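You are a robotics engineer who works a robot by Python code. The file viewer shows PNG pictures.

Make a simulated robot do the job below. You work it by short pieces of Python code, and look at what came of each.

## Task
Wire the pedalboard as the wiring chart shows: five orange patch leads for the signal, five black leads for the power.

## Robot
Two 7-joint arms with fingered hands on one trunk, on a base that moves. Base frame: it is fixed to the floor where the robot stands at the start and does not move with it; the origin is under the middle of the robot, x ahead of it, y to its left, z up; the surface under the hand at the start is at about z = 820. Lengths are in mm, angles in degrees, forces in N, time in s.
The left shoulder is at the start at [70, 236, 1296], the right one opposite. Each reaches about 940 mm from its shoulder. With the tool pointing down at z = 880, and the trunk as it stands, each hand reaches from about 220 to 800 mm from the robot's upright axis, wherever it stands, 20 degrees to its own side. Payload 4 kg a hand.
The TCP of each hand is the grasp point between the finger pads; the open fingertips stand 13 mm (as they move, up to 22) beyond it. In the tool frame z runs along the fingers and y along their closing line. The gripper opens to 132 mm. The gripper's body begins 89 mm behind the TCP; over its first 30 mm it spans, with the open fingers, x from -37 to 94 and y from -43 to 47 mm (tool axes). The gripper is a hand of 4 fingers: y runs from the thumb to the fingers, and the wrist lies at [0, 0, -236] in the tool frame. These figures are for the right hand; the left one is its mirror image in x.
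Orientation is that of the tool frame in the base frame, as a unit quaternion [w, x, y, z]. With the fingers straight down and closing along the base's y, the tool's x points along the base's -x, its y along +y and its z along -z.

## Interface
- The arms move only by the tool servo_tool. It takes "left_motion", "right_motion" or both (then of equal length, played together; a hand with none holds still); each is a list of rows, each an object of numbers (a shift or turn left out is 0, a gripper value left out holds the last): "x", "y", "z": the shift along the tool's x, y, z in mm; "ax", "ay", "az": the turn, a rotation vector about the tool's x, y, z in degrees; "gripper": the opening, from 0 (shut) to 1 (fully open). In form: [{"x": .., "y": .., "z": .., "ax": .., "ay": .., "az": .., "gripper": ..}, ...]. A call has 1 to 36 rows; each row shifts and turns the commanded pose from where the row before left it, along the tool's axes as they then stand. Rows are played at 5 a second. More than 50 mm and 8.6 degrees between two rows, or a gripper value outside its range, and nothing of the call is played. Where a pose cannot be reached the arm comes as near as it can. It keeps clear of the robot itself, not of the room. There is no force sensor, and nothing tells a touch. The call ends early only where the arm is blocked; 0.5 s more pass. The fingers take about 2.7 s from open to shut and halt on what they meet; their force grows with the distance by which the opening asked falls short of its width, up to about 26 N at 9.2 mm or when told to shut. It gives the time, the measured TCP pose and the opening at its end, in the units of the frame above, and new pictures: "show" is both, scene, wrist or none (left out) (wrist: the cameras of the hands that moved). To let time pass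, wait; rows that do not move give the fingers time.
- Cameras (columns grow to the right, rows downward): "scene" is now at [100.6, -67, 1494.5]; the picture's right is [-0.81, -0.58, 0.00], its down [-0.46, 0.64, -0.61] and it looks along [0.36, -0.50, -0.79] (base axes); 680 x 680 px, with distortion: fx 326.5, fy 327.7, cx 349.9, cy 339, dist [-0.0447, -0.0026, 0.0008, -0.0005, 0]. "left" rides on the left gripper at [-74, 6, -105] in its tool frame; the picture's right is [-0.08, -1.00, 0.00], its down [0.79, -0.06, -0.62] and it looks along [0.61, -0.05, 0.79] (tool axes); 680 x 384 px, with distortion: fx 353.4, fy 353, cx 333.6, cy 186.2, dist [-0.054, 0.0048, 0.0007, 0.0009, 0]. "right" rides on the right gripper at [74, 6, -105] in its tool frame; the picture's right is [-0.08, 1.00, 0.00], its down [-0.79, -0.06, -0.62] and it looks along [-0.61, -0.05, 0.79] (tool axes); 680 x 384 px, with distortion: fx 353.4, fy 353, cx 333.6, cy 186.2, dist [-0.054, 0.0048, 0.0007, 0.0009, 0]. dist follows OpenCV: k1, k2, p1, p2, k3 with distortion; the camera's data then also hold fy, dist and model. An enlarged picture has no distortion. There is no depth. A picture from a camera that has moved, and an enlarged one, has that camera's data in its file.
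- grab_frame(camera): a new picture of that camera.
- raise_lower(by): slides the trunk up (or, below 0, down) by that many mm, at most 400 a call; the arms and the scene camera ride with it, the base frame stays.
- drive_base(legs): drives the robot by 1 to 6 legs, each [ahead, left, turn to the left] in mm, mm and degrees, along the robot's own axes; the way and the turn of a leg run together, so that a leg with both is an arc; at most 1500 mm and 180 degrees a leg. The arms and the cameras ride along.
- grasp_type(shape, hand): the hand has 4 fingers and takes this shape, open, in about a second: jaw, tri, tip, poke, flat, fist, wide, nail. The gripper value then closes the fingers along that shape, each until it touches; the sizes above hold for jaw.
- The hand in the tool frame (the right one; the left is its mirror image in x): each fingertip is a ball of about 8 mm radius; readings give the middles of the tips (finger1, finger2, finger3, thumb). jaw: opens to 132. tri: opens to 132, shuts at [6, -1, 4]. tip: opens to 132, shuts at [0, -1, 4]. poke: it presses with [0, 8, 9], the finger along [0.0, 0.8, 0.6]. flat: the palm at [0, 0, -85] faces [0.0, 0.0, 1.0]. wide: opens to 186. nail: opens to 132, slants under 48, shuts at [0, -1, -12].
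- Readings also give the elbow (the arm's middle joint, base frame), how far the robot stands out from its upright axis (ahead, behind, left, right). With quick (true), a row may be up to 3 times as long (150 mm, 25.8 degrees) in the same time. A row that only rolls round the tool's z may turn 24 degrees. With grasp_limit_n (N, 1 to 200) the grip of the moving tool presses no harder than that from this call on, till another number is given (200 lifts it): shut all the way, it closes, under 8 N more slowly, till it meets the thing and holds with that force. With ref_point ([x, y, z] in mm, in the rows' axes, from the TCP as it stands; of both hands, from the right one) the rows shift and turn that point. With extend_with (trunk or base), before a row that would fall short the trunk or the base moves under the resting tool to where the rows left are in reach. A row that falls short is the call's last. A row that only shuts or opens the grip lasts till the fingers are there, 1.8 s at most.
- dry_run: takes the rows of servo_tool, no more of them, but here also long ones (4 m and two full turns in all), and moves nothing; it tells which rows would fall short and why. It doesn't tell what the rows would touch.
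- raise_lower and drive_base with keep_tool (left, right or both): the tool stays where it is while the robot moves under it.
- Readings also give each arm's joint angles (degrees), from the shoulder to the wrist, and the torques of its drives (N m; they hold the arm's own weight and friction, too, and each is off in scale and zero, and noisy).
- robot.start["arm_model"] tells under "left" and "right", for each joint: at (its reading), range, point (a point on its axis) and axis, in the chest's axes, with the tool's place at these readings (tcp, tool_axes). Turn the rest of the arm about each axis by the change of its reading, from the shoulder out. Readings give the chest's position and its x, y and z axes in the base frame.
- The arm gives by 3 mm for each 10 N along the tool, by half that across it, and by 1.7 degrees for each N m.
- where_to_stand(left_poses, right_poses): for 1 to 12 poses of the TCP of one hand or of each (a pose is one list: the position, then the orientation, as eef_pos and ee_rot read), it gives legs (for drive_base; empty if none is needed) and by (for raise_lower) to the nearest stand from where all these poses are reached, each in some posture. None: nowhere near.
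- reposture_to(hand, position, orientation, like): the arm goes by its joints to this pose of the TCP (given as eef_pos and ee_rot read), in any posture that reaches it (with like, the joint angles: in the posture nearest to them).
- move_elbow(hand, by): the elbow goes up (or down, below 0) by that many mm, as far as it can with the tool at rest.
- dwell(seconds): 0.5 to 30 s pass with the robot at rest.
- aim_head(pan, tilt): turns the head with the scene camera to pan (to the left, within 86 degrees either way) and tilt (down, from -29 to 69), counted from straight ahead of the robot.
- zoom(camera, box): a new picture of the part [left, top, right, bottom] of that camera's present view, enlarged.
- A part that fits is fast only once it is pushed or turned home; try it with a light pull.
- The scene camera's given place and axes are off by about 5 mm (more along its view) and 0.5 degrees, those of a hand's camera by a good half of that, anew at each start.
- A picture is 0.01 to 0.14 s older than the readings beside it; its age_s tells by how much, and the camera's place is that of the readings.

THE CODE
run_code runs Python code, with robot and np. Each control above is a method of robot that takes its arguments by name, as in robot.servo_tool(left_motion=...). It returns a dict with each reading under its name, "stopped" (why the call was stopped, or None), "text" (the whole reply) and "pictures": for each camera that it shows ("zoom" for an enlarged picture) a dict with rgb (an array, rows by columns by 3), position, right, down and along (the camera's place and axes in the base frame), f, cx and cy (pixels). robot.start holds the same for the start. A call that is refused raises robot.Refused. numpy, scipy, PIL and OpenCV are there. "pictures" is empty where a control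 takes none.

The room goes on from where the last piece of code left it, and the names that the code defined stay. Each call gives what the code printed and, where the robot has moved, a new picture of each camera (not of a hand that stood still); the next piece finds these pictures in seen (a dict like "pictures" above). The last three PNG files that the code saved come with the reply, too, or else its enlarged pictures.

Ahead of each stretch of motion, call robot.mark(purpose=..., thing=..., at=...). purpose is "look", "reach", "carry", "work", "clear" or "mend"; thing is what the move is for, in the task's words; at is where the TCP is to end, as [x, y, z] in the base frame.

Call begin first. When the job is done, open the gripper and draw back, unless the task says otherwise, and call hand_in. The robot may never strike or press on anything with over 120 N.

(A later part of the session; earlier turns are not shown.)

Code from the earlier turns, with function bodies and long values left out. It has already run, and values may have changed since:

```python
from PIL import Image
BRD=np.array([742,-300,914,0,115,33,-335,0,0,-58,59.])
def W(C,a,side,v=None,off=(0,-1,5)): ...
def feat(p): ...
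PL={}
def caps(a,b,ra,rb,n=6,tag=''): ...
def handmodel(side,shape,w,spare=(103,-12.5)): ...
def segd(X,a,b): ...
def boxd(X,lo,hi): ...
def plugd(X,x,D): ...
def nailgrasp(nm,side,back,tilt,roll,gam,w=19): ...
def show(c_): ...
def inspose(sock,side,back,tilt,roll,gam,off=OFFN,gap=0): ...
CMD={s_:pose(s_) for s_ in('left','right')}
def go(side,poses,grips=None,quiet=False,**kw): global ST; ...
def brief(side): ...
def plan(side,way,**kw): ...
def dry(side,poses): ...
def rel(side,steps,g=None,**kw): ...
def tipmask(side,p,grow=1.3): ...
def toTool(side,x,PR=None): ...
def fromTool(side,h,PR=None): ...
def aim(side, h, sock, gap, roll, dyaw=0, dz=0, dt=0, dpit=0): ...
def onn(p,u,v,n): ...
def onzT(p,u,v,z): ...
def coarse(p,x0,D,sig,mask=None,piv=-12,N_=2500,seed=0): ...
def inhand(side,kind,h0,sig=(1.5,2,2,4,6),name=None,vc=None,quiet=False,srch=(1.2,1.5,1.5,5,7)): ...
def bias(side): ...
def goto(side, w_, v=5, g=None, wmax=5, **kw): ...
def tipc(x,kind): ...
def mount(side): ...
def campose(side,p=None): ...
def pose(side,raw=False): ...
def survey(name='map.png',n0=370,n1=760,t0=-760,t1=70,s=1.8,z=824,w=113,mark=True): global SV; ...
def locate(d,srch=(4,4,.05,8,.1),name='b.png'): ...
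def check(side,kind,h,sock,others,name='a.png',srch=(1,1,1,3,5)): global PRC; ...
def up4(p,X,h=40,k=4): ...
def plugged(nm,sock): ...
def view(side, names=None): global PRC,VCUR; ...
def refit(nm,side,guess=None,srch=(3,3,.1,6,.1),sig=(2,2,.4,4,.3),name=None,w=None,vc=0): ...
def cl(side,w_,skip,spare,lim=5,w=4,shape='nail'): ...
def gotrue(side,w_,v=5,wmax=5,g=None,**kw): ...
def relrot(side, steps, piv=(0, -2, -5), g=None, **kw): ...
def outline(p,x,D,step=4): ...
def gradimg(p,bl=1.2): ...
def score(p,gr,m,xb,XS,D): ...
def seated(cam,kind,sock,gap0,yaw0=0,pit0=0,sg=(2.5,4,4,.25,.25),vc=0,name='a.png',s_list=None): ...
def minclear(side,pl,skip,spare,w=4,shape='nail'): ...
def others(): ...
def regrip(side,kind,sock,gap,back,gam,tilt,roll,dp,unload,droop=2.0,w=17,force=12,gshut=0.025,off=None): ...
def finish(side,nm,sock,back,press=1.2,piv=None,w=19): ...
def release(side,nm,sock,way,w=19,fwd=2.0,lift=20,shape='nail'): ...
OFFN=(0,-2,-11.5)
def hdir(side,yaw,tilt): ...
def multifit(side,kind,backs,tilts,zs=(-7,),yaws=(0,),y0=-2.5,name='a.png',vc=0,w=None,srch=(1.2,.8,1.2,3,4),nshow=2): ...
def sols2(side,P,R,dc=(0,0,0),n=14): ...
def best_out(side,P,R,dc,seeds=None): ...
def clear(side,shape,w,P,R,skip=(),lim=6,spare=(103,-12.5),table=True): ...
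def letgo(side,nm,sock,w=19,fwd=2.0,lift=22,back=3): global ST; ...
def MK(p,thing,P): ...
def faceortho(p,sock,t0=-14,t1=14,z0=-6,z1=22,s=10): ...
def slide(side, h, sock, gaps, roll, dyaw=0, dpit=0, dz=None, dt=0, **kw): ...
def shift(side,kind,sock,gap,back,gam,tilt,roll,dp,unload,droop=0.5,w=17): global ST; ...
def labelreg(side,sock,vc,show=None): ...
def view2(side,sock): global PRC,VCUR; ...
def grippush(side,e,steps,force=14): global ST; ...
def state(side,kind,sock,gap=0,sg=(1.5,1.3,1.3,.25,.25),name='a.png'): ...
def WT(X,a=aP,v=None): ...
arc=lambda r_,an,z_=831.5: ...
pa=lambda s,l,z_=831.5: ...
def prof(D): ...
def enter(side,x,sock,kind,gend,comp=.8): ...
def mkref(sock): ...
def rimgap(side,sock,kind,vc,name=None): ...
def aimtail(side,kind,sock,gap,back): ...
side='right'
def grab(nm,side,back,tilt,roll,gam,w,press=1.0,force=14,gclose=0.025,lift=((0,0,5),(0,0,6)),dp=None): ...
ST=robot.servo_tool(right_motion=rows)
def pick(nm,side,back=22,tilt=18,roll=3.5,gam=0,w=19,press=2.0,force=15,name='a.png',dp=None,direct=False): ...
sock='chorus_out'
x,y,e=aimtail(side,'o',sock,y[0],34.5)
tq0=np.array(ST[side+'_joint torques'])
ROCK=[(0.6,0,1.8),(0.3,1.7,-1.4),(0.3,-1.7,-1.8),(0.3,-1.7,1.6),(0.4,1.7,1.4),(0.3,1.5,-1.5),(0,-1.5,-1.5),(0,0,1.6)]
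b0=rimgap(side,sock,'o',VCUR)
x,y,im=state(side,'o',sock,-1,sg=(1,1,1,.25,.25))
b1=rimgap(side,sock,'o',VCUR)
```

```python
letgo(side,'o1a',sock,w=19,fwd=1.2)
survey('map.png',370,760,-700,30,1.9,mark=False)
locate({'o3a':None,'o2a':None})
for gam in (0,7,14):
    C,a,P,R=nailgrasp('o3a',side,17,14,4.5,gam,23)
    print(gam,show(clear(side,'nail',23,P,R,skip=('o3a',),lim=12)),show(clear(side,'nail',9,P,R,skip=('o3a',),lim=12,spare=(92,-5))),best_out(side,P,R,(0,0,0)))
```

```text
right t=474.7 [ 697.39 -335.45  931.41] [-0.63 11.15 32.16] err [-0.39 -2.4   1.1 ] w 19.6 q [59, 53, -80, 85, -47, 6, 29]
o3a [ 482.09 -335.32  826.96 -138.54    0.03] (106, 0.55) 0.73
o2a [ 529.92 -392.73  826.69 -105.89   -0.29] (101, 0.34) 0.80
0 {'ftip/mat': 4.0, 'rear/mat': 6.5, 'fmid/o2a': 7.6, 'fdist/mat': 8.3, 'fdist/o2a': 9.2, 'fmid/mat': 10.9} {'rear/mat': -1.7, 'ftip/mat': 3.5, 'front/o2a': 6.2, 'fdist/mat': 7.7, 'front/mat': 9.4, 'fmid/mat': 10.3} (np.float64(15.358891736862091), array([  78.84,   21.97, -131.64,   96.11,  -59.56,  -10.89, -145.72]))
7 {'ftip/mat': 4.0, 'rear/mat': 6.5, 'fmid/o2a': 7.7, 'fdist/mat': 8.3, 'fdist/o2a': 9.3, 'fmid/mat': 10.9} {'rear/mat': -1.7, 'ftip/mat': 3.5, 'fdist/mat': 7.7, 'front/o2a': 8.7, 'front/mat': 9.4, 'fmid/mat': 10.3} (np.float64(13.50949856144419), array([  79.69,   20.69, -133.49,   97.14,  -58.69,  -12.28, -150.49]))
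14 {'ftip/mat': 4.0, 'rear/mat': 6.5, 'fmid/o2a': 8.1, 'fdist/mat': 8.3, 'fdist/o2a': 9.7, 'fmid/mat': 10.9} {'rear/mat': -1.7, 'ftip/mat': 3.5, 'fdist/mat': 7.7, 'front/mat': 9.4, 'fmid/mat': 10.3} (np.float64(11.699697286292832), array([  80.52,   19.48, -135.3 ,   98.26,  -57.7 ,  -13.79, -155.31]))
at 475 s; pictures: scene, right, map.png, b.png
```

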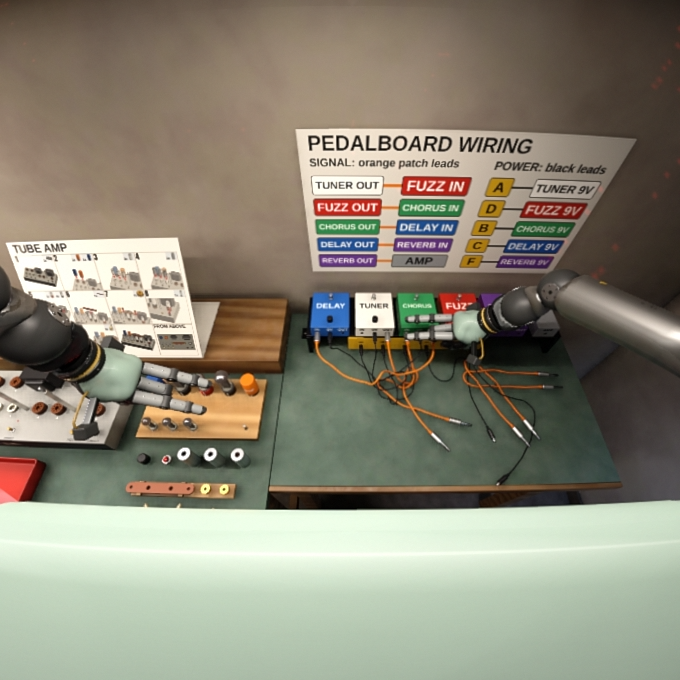

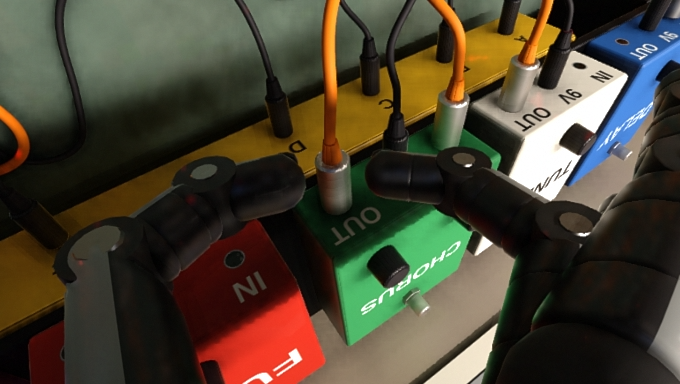

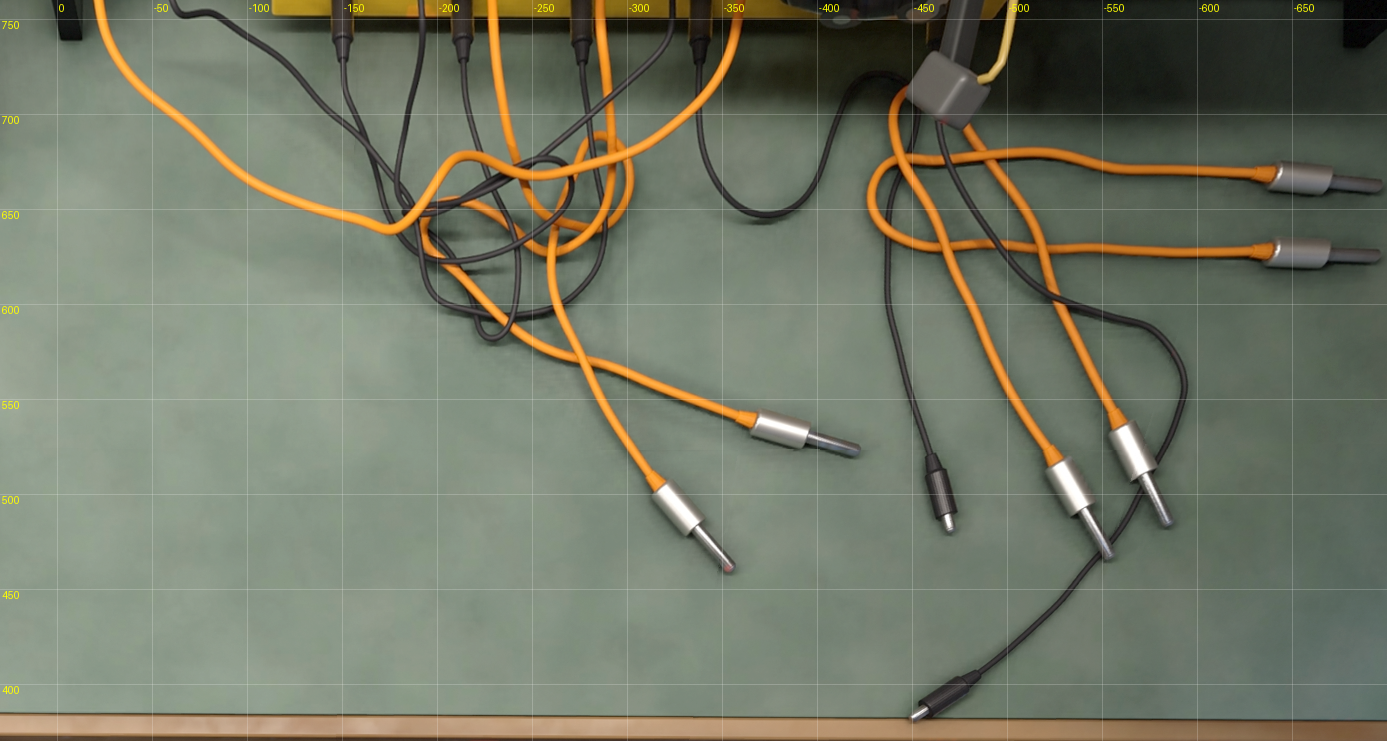

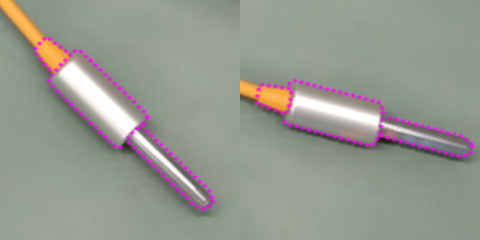

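```python
C,a,P,R=nailgrasp('o3a',side,17,11,4.5,2,23);a=(a[0]+360,a[1],a[2]);C=C+[-2,0,0]
way=[([668,-335,955],12,11,28,18),([560,-335,935],110,11,10,30),W(C+[6,-2,52],(a[0]-14,a[1],a[2]),side,25,OFFN),W(C+[0,0,36],a,side,12,OFFN)]
pl=plan(side,way,psi0=0);print(len(pl),minclear(side,pl,(),(103,-12.5),w=22));d=dry(side,pl);print(d)
if 'every row' in str(d):
    MK('reach','free plug of the orange lead from TUNER OUT',P);go(side,pl,[None,None]+[23/132]*(len(pl)-2))
    x1,im=refit('o3a',side,name='a.png')
```

```text
30 [20.8, 30, 30, 30, 30, 30, 30, 30, 30, 30, 30, 30, 30, 30, 30, 30, 30, 30, 30, 30, 30, 30, 30, 30, 30, 30, 30, 30, 30, 28.5]
every row is in reach
right t=481.0 [ 493.07 -326.36  854.99] [-136.73   11.21    4.43] err [-0.15  1.3  -0.5 ] w 21.8 q [80, 29, -125, 106, -65, -16, -146]
o3a [ 479.95 -335.85  826.4  -139.      0.51] moved [-2.14 -0.54 -0.57 -0.46  0.47] (252, 0.48) 0.72
at 481 s; pictures: scene, right, a.png
```

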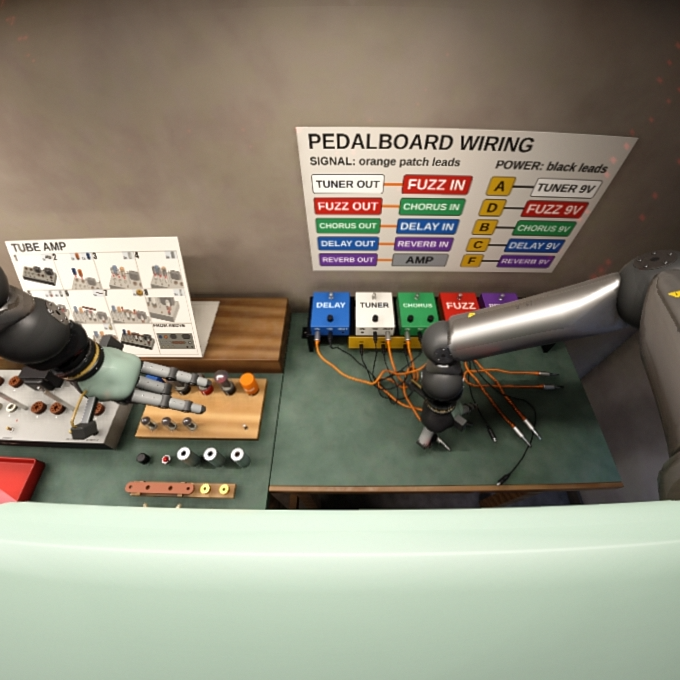

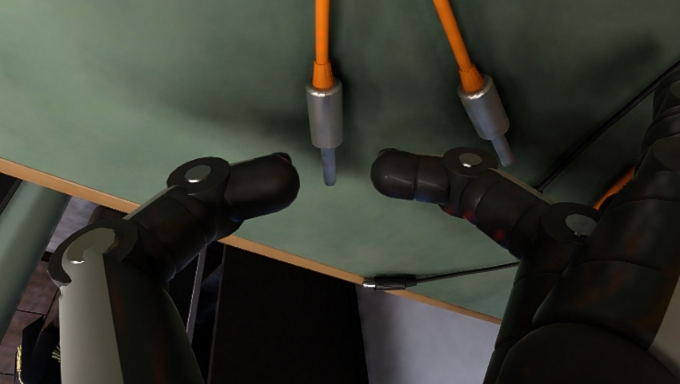

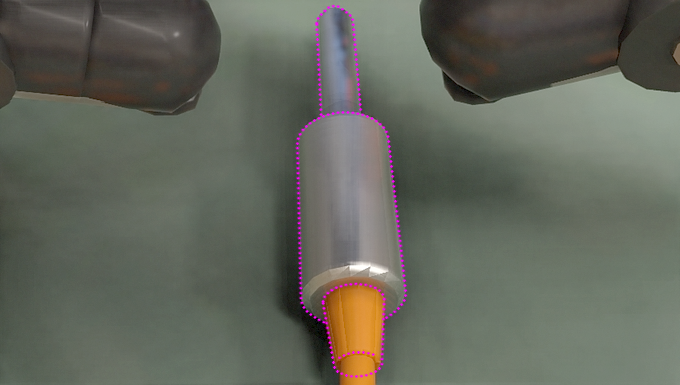

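```python
PL['o3a']=x1
h=pick('o3a',side,back=17.5,tilt=11,roll=4.2,gam=2,w=22,press=1.5,force=15,dp=np.array([0.2,1.3,0.8]))
```

```text
right t=482.7 [ 493.1  -326.68  819.4 ] [-136.68   10.91    3.93] err [-0.18  2.55  2.97] w 23.0 q [76, 27, -127, 100, -61, -17, -150]
right t=484.2 [ 493.53 -326.66  818.91] [-136.76   10.85    4.05] err [0.25 2.58 2.49] w 10.7 q [76, 27, -127, 100, -61, -17, -150]
right t=486.4 [ 494.   -327.39  833.42] [-136.74   10.86    4.13] err [ 0.72  1.84 -0.01] w 7.3 q [78, 28, -126, 102, -62, -17, -148]
0.576 back 18.1 axis at pinch [-1.58 -6.27] yaw/tilt -2.0 9.8
0.569 back 18.0 axis at pinch [-1.55 -6.23] yaw/tilt -2.1 9.9
0.566 back 17.2 axis at pinch [-1.61 -7.15] yaw/tilt -2.0 9.9
0.558 back 17.0 axis at pinch [-1.62 -7.37] yaw/tilt -1.9 10.6
in hand [-17.49  -2.17  -3.54] yaw/tilt -2.0 9.6 world [ 480.16 -336.77  840.02 -138.84    1.06] (437, 0.69) score 0.59
at 486 s; pictures: scene, right, a.png
```

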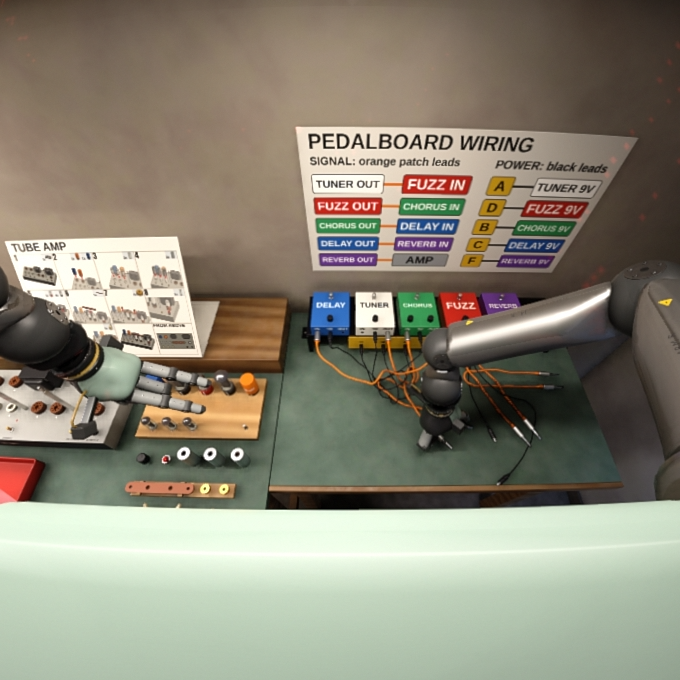

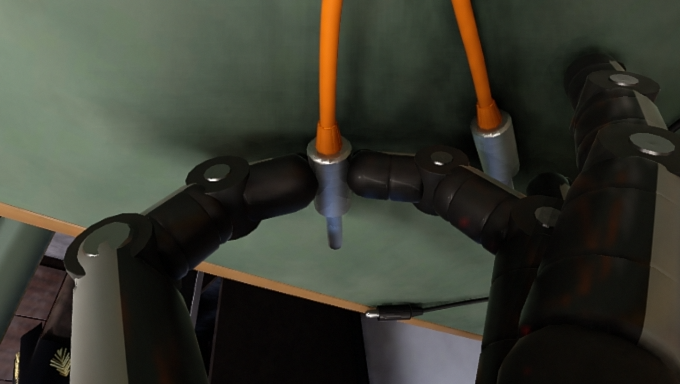

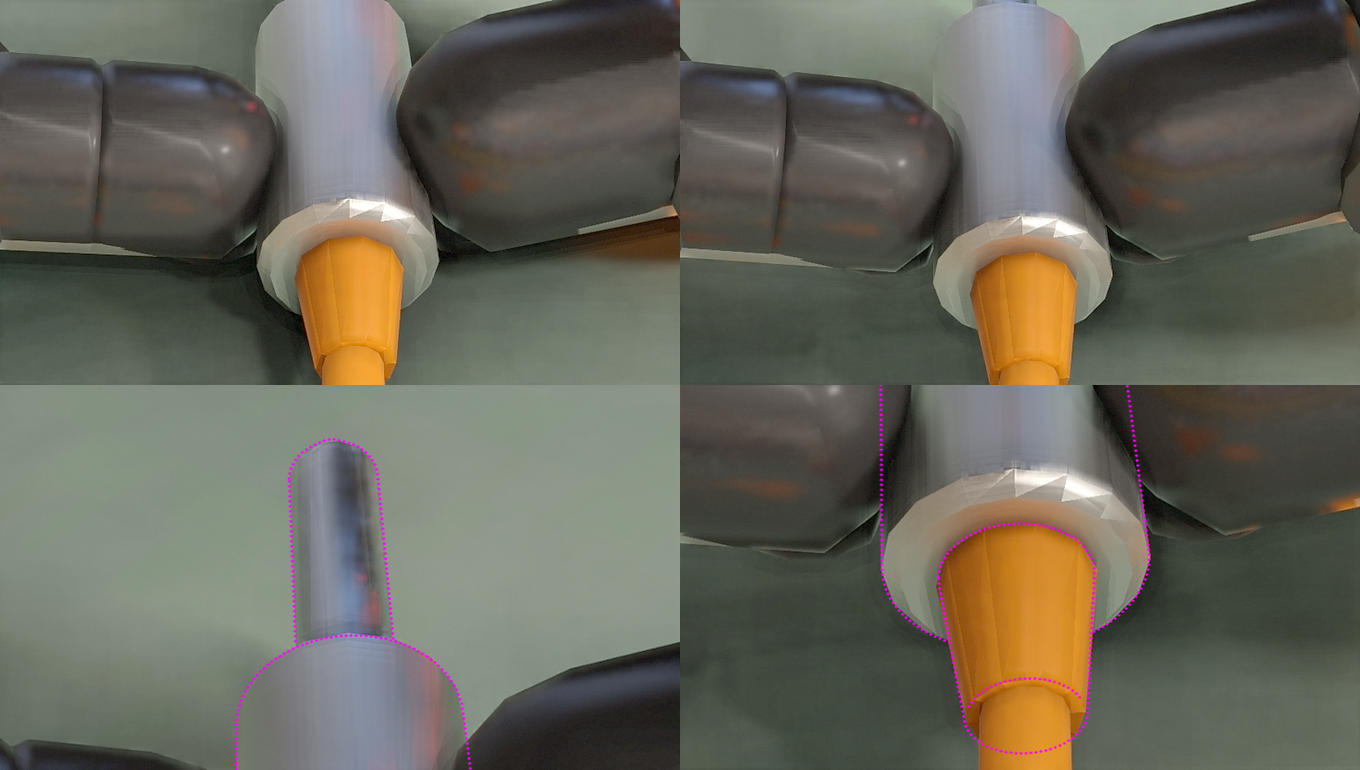

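```python
sock='fuzz_in';h_=(h[0],hdir(side,-2,7.5))
w_=aim(side,h_,sock,41,32);print(w_,cl(side,aim(side,h_,sock,8,32),('o3a',),(92,-5),lim=10,w=8))
way=[([505,-322,872],215,11,4,14),([555,-320,920],135,10,8,25),([612,-360,936],45,9,20,25),(w_[0]+[-22,2,5],w_[1]+5,w_[2],30,18),(w_[0]-[.3,-.5,.9],*w_[1:],8)]
pl=plan(side,way,psi0=223);print(len(pl),minclear(side,pl,('o3a',),(92,-5),w=8));d=dry(side,pl[:36]);print(d)
if 'every row' in str(d):
    MK('carry','orange lead from TUNER OUT to FUZZ IN',aim(side,h_,sock,10,32)[0]);go(side,pl)
    h=multifit(side,'o',(16,19),(5,10),(-7,),(-2,),name=None)
    h,x=check(side,'o',h,sock,others())
```

```text
(array([ 678.38, -376.1 ,  916.89]), np.float64(2.041440984316116), np.float64(8.750333669969327), 32) {}
34 [19.3, 30, 30, 30, 30, 30, 30, 30, 30, 30, 30, 30, 30, 30, 30, 30, 30, 30, 30, 30, 30, 30, 30, 30, 30, 30, 30, 30, 30, 30, 30, 30, 30, 30]
every row is in reach
right t=493.7 [ 677.72 -377.34  915.6 ] [ 2.18  8.73 31.96] err [-0.37 -1.74 -0.38] w 6.4 q [58, 55, -81, 80, -51, 13, 21]
0.527 back 17.1 axis at pinch [-1.35 -5.61] yaw/tilt 0.5 0.6
0.527 back 17.6 axis at pinch [-1.35 -5.62] yaw/tilt 0.4 3.5
0.527 back 16.6 axis at pinch [-1.32 -6.58] yaw/tilt 0.4 0.8
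0.519 back 16.3 axis at pinch [-1.24 -7.09] yaw/tilt 0.1 4.9
h [-18.15  -1.26  -4.68] yaw/tilt 0.5 -1.2 | tip [-11.7   -2.06   5.8 ] front [-40.73  -0.86   1.33] yaw,pitch -2.4 8.7 obs 3 true-cmd [ 0.06 -1.54  0.69]
at 494 s; pictures: scene, right, a.png
```

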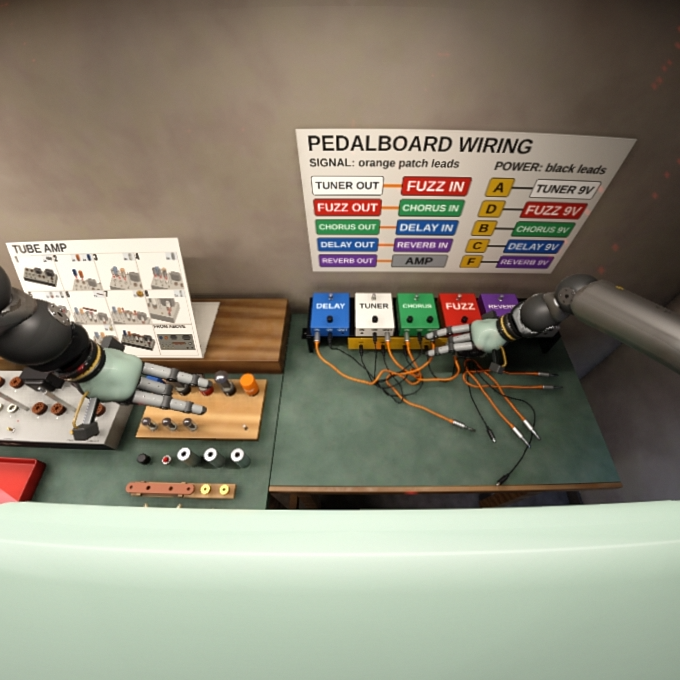

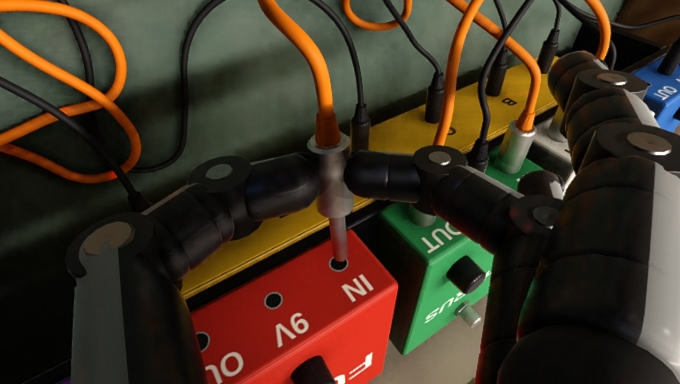

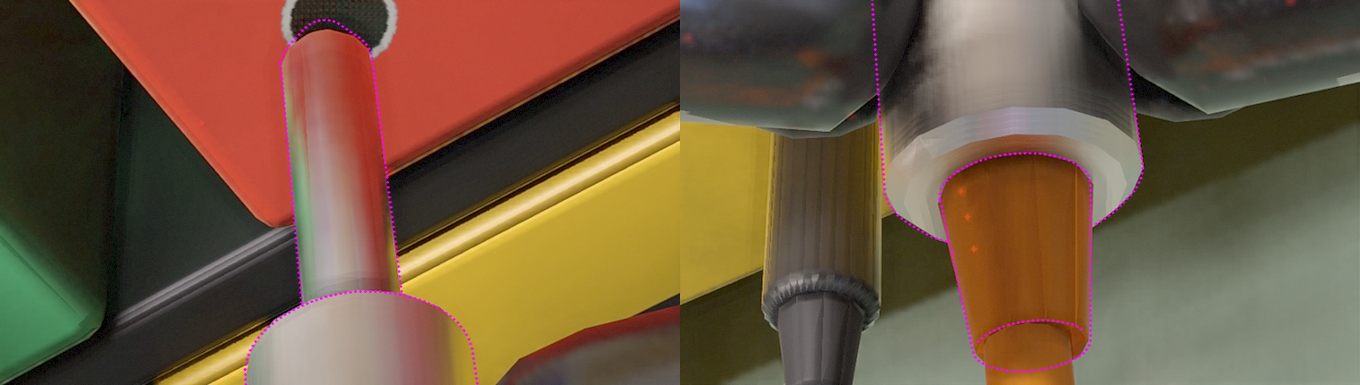

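```python
for t0 in (0,2,4):
    d_=hdir(side,.5,t0);hh_,x,im=inhand(side,'o',(np.array([0,-1.35,-5.7])+17.3*d_,d_),sig=(1.5,1,1.5,3,4),srch=(.7,.3,.7,1,1),name='a%d.png'%t0,vc=0)
h1=hh_
d_=hdir(side,.5,1);h1=(np.array([0,-1.35,-5.7])+17.3*d_,d_)
for g_ in (32,14,9): w_=aim(side,h1,sock,g_,32);print(w_,cl(side,w_,('o3a',),(90,-4),lim=12,w=7))
```

```text
in hand [-18.1   -1.24  -4.73] yaw/tilt 0.5 -1.1 world [ 695.07 -381.66  921.24   -2.68    8.61] (485, 0.51) score 0.60
in hand [-18.07  -1.26  -4.68] yaw/tilt 0.4 -0.5 world [ 695.05 -381.66  921.19   -2.35    8.01] (481, 0.56) score 0.60
in hand [-16.83  -1.21  -5.53] yaw/tilt 0.1 3.8 world [ 693.7  -382.01  921.77   -0.35    4.25] (432, 0.52) score 0.59
(array([ 687.11, -376.38,  916.84]), np.float64(-0.9082246777950614), np.float64(0.6875944055028221), 32) {}
(array([ 705.11, -376.48,  916.84]), np.float64(-0.9082246777950614), np.float64(0.6875944055028221), 32) {}
(array([ 710.11, -376.51,  916.84]), np.float64(-0.9082246777950614), np.float64(0.6875944055028221), 32) {}
at 494 s; pictures: a0.png, a2.png, a4.png
```

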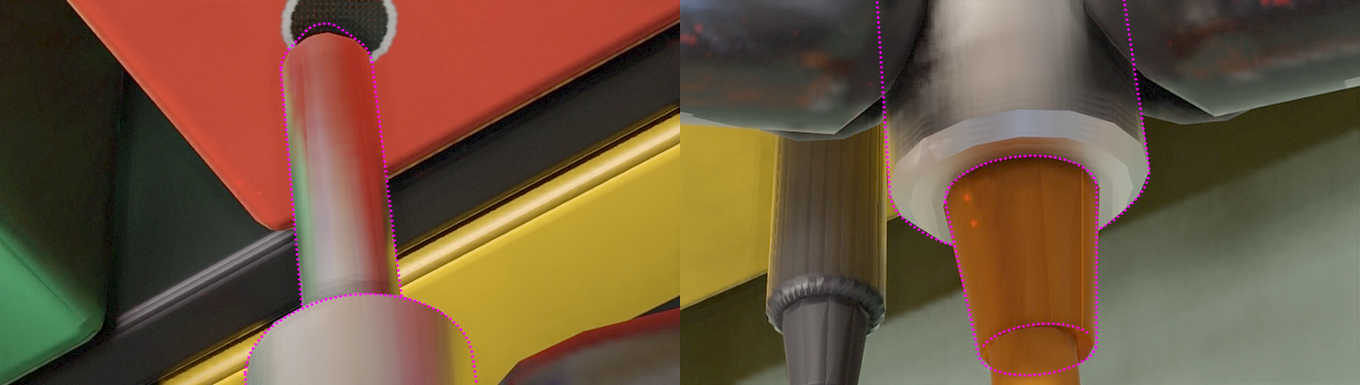

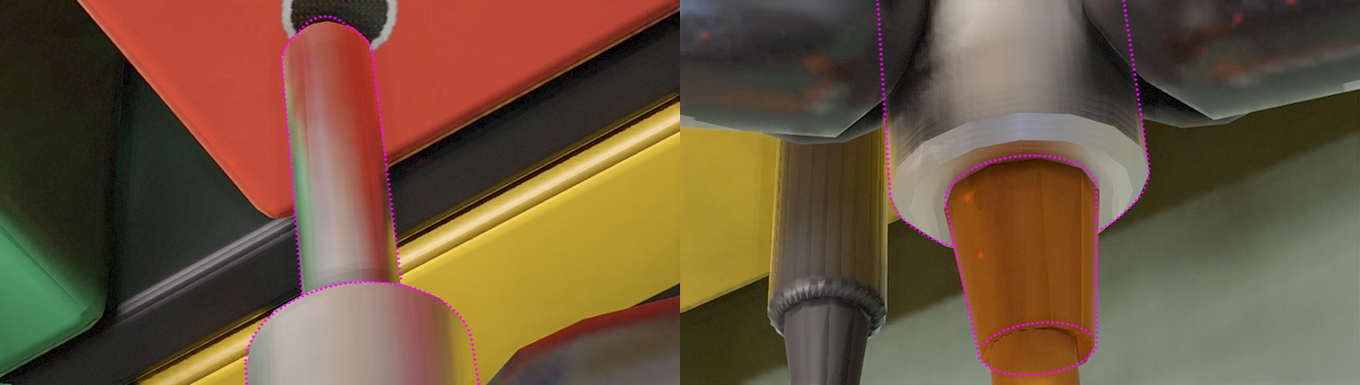

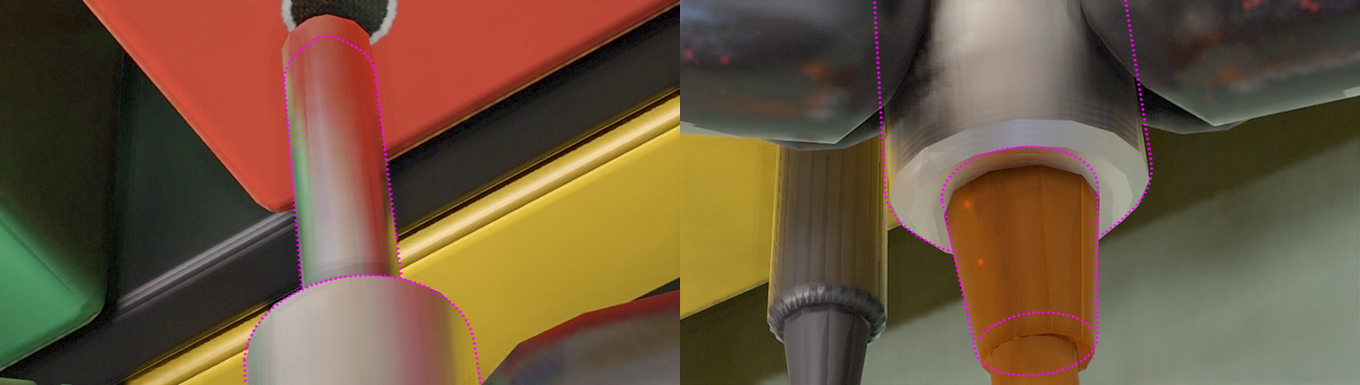

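```python
h=(np.array([-18.05,-1.26,-4.68]),hdir(side,.4,0))
MK('work','orange plug into FUZZ IN',aim(side,h,sock,10,32)[0])
gotrue(side,aim(side,h,sock,33,32),v=4,wmax=4)
h,x=check(side,'o',h,sock,others(),srch=(.4,.3,.4,1,1));tq0=np.array(ST[side+'_joint torques']);view2(side,sock)
```

```text
right t=494.8 [ 684.68 -377.82  917.56] [-0.9  -0.07 32.3 ] err [-0.52 -2.47  0.53] w 6.3 q [63, 48, -84, 69, -60, 20, 19]
h [-18.23  -1.27  -4.59] yaw/tilt 0.5 -1.4 | tip [-3.79 -0.56  0.61] front [-33.18  -0.11  -0.08] yaw,pitch -0.9 1.4 obs 3 true-cmd [-0.25 -1.61  0.64]
obs 2 label 0.97 (-0.1, 0.0) true-cmd [-0.26 -1.59  0.64]
at 495 s; pictures: scene, right, a.png
```

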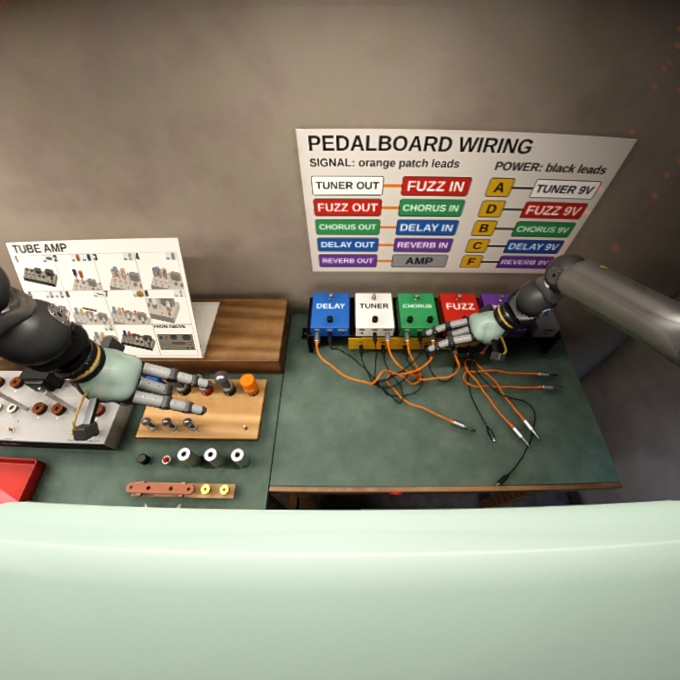

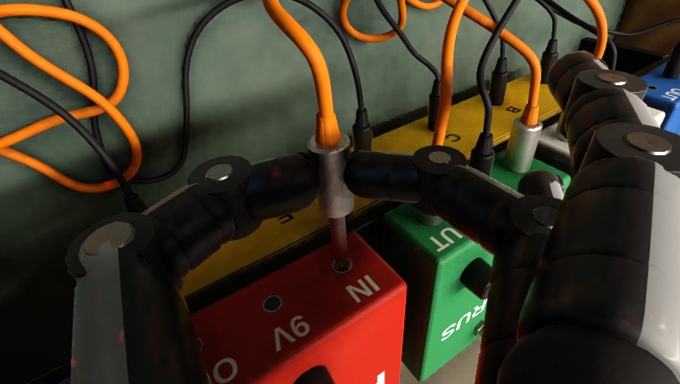

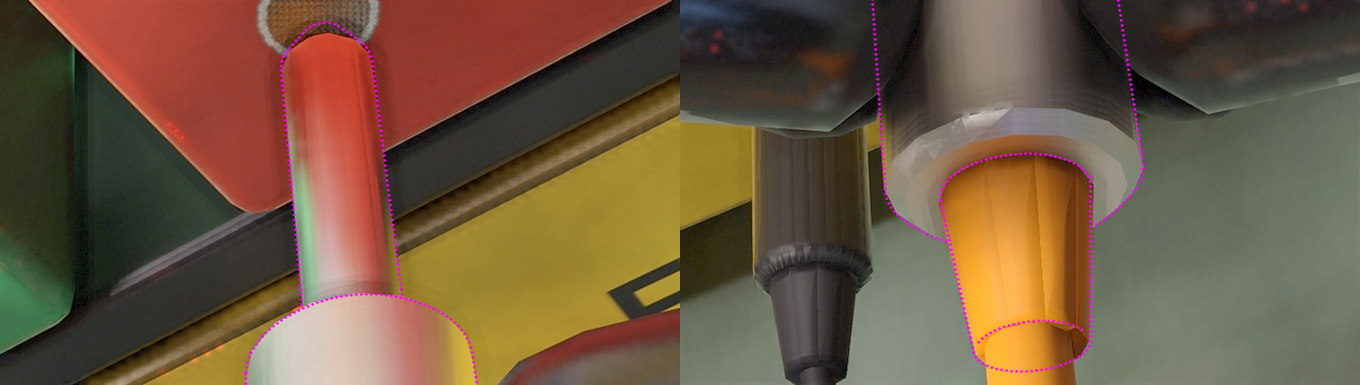

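```python
x[3]=BRD[3]-.55;x[4]=.8;dpf=PRC[0]-CMD[side][0]
enter(side,x,sock,'o',9.5)
x,y,im=state(side,'o',sock,12.5,sg=(2.5,1.5,1.5,.25,.25))
```

```text
right t=496.5 [ 708.73 -376.94  917.41] [-1.   -0.25 32.35] err [-0.18 -1.92 -0.04] w 6.3 q [65, 44, -85, 60, -62, 22, 16]
push [ 3.47 -0.26  1.07 -0.8   1.23 -0.38 -0.06]
obs 3 label 0.97 (-0.1, 0.1) true-cmd [-0.44 -1.86  0.6 ]
pinch [-27.93  -3.97   5.51]
fuzz_in gap 11.30 yaw -0.9 pitch 0.9 off [-0.07  0.24] score 0.29
at 496 s; pictures: scene, right, a.png
```

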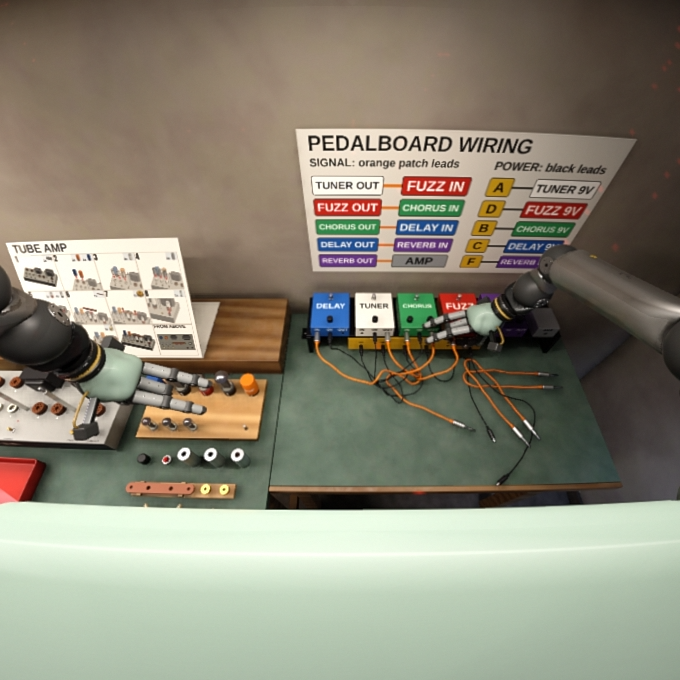

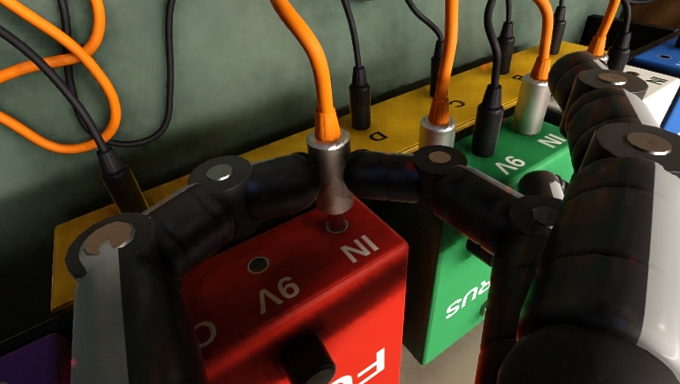

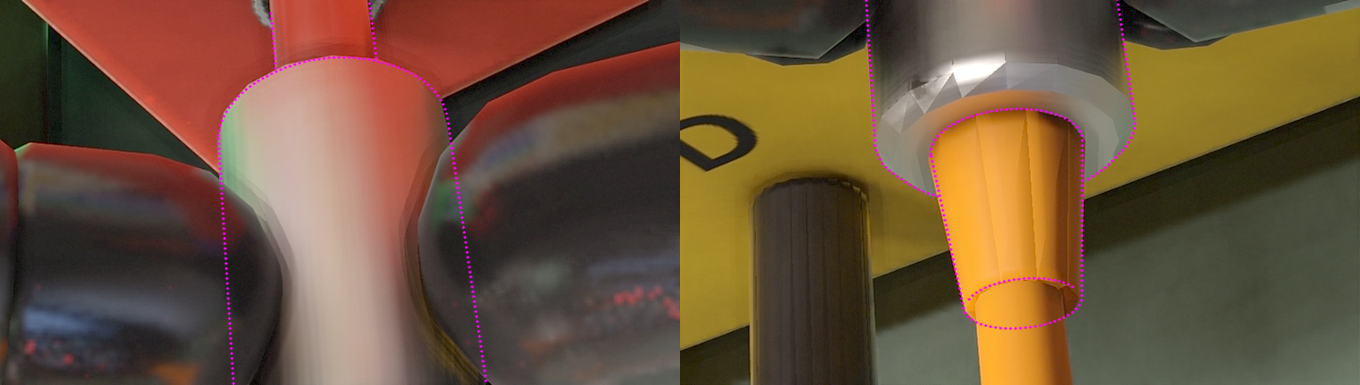

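```python
x,y,e=shift(side,'o',sock,11.3,34.5,0,11,31,np.array([-0.4,-1.5,0.7]),(-1.0,0,0),w=19)
x,y,e=aimtail(side,'o',sock,y[0],34.5)
```

```text
right t=498.6 [ 694.72 -373.24  912.83] [-0.26 11.02 31.33] err [ 1.61 -1.76  1.49] w 19.6 q [56, 54, -79, 81, -48, 9, 24]
obs 2 true-cmd [ 0.7  -1.73  0.77]
fuzz_in gap 10.80 yaw -0.4 pitch 0.9 off [ 0.15 -0.03] score 0.49
pinch [-44.69  -0.02  -0.48] tail - pinch [-0.59  0.7  -0.27]
obs 2 label 0.97 (-0.1, 0.0) true-cmd [ 0.71 -1.68  0.79]
fuzz_in gap 10.71 yaw -0.4 pitch 0.9 off [ 0.17 -0.1 ] score 0.47
pinch [-44.7    0.03  -0.47] tail - pinch [-0.51  0.71 -0.38] in tool [0.63 0.4  0.58]
at 499 s; pictures: scene, right, a.png
```

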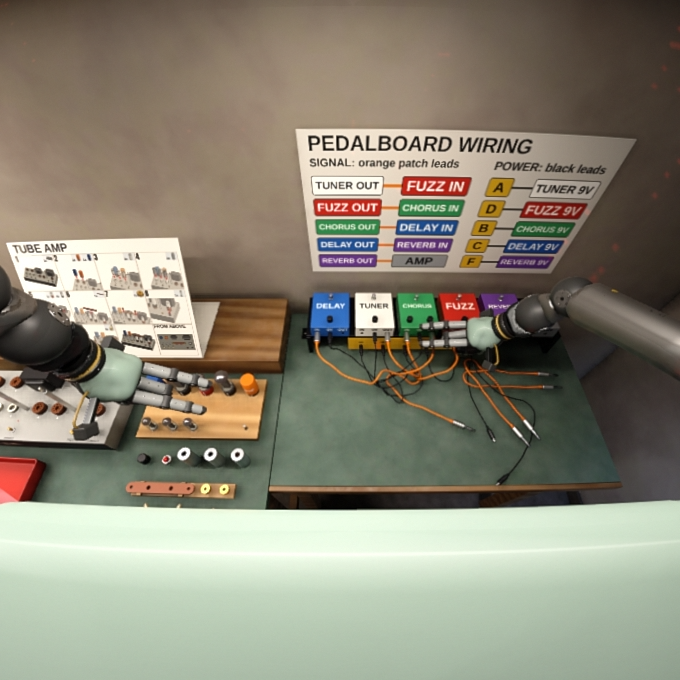

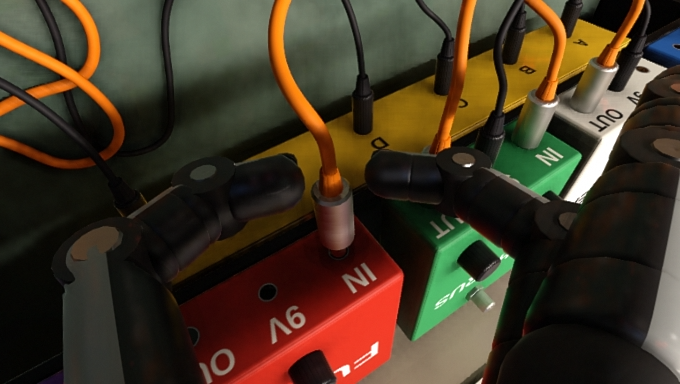

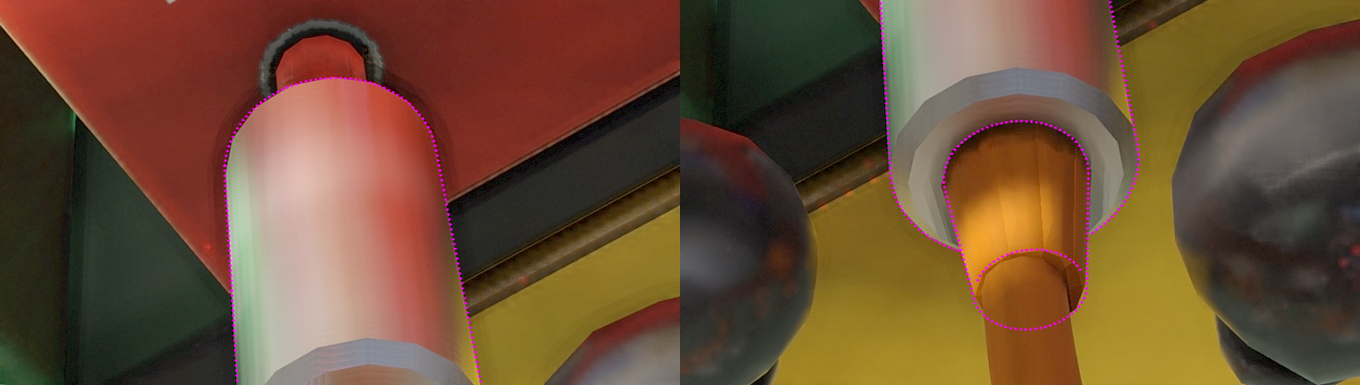

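```python
tq0=np.array(ST[side+'_joint torques'])
grippush(side,e-1.3*PRC[1][:,2],[(3.3,-.3,.5),(4.2,0,.4),(4.2,0,.5),(3.2,0,.9),(2.9,0,1.1)]+ROCK,force=13)
x,y,im=state(side,'o',sock,-.8,sg=(1,1,1,.25,.25));b0=rimgap(side,sock,'o',VCUR)
```

```text
right t=502.1 [ 705.3  -373.72  912.28] [-0.38 10.59 31.39] err [-7.06 -1.98 -3.37] w 2.9 q [58, 52, -79, 76, -50, 10, 22]
push [ 9.91  0.71  5.29 -2.49  3.63 -0.97 -0.02]
obs 2 label 0.87 (-0.1, 0.0) true-cmd [-6.61 -1.51 -3.45]
pinch [-32.71  -0.04  -0.36]
fuzz_in gap -1.15 yaw -0.3 pitch -0.4 off [ 0.01 -0.01] score 0.27
at 502 s; pictures: scene, right, a.png
```

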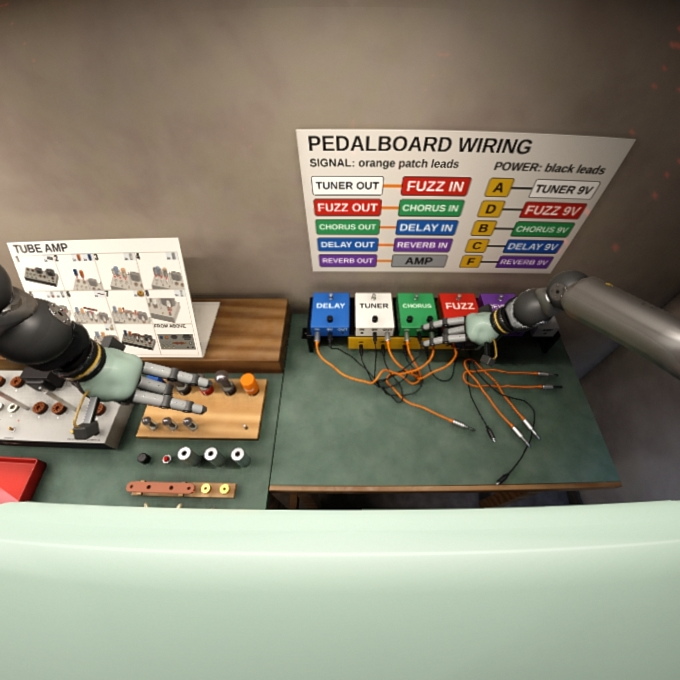

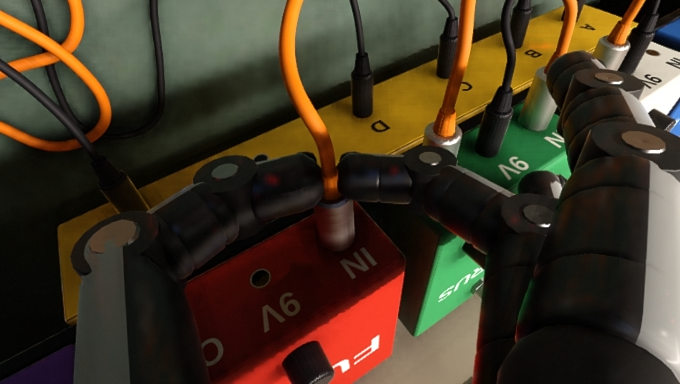

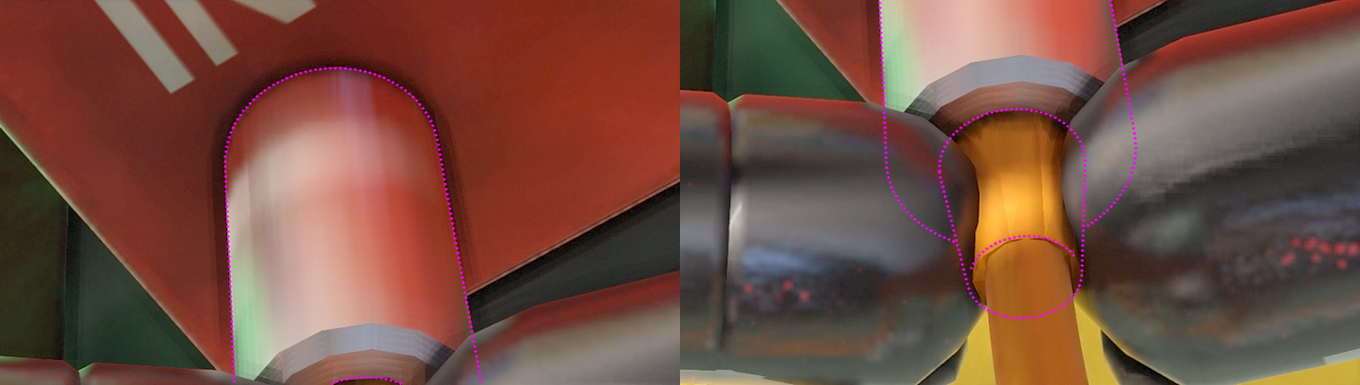

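```python
rel(side,[(-4.8,0,-2.0),(-4.6,0,-1.7)]);print('pull',np.array(ST[side+'_joint torques'])-tq0)
x,y,im=state(side,'o',sock,-1,sg=(1,1,1,.25,.25),name=None)
b1=rimgap(side,sock,'o',VCUR);Image.fromarray(np.hstack([b0,b1])).resize((1120,600)).save('b.png')
if y[0]<-.7:
    letgo(side,'o3a',sock,w=19,fwd=1.2)
    survey('map.png',370,760,-730,-100,2.2,mark=False)
```

```text
right t=502.9 [ 704.02 -373.11  912.39] [-0.33 10.9  31.23] err [ 1.06 -1.37  0.45] w 2.4 q [57, 53, -79, 78, -49, 10, 23]
pull [ 0.7   0.53 -0.47  0.73 -0.7   0.35 -0.02]
obs 1 label 0.88 (0.1, 0.0) true-cmd [ 1.01 -1.51  0.31]
pinch [-34.55  -0.03  -0.32]
fuzz_in gap -0.98 yaw -0.2 pitch -0.3 off [0.05 0.  ] score 0.29
right t=504.8 [ 697.14 -383.97  930.82] [-0.21 11.04 31.42] err [ 0.24 -1.13  0.37] w 19.5 q [59, 56, -80, 82, -49, 11, 24]
at 505 s; pictures: scene, right, b.png, map.png
```

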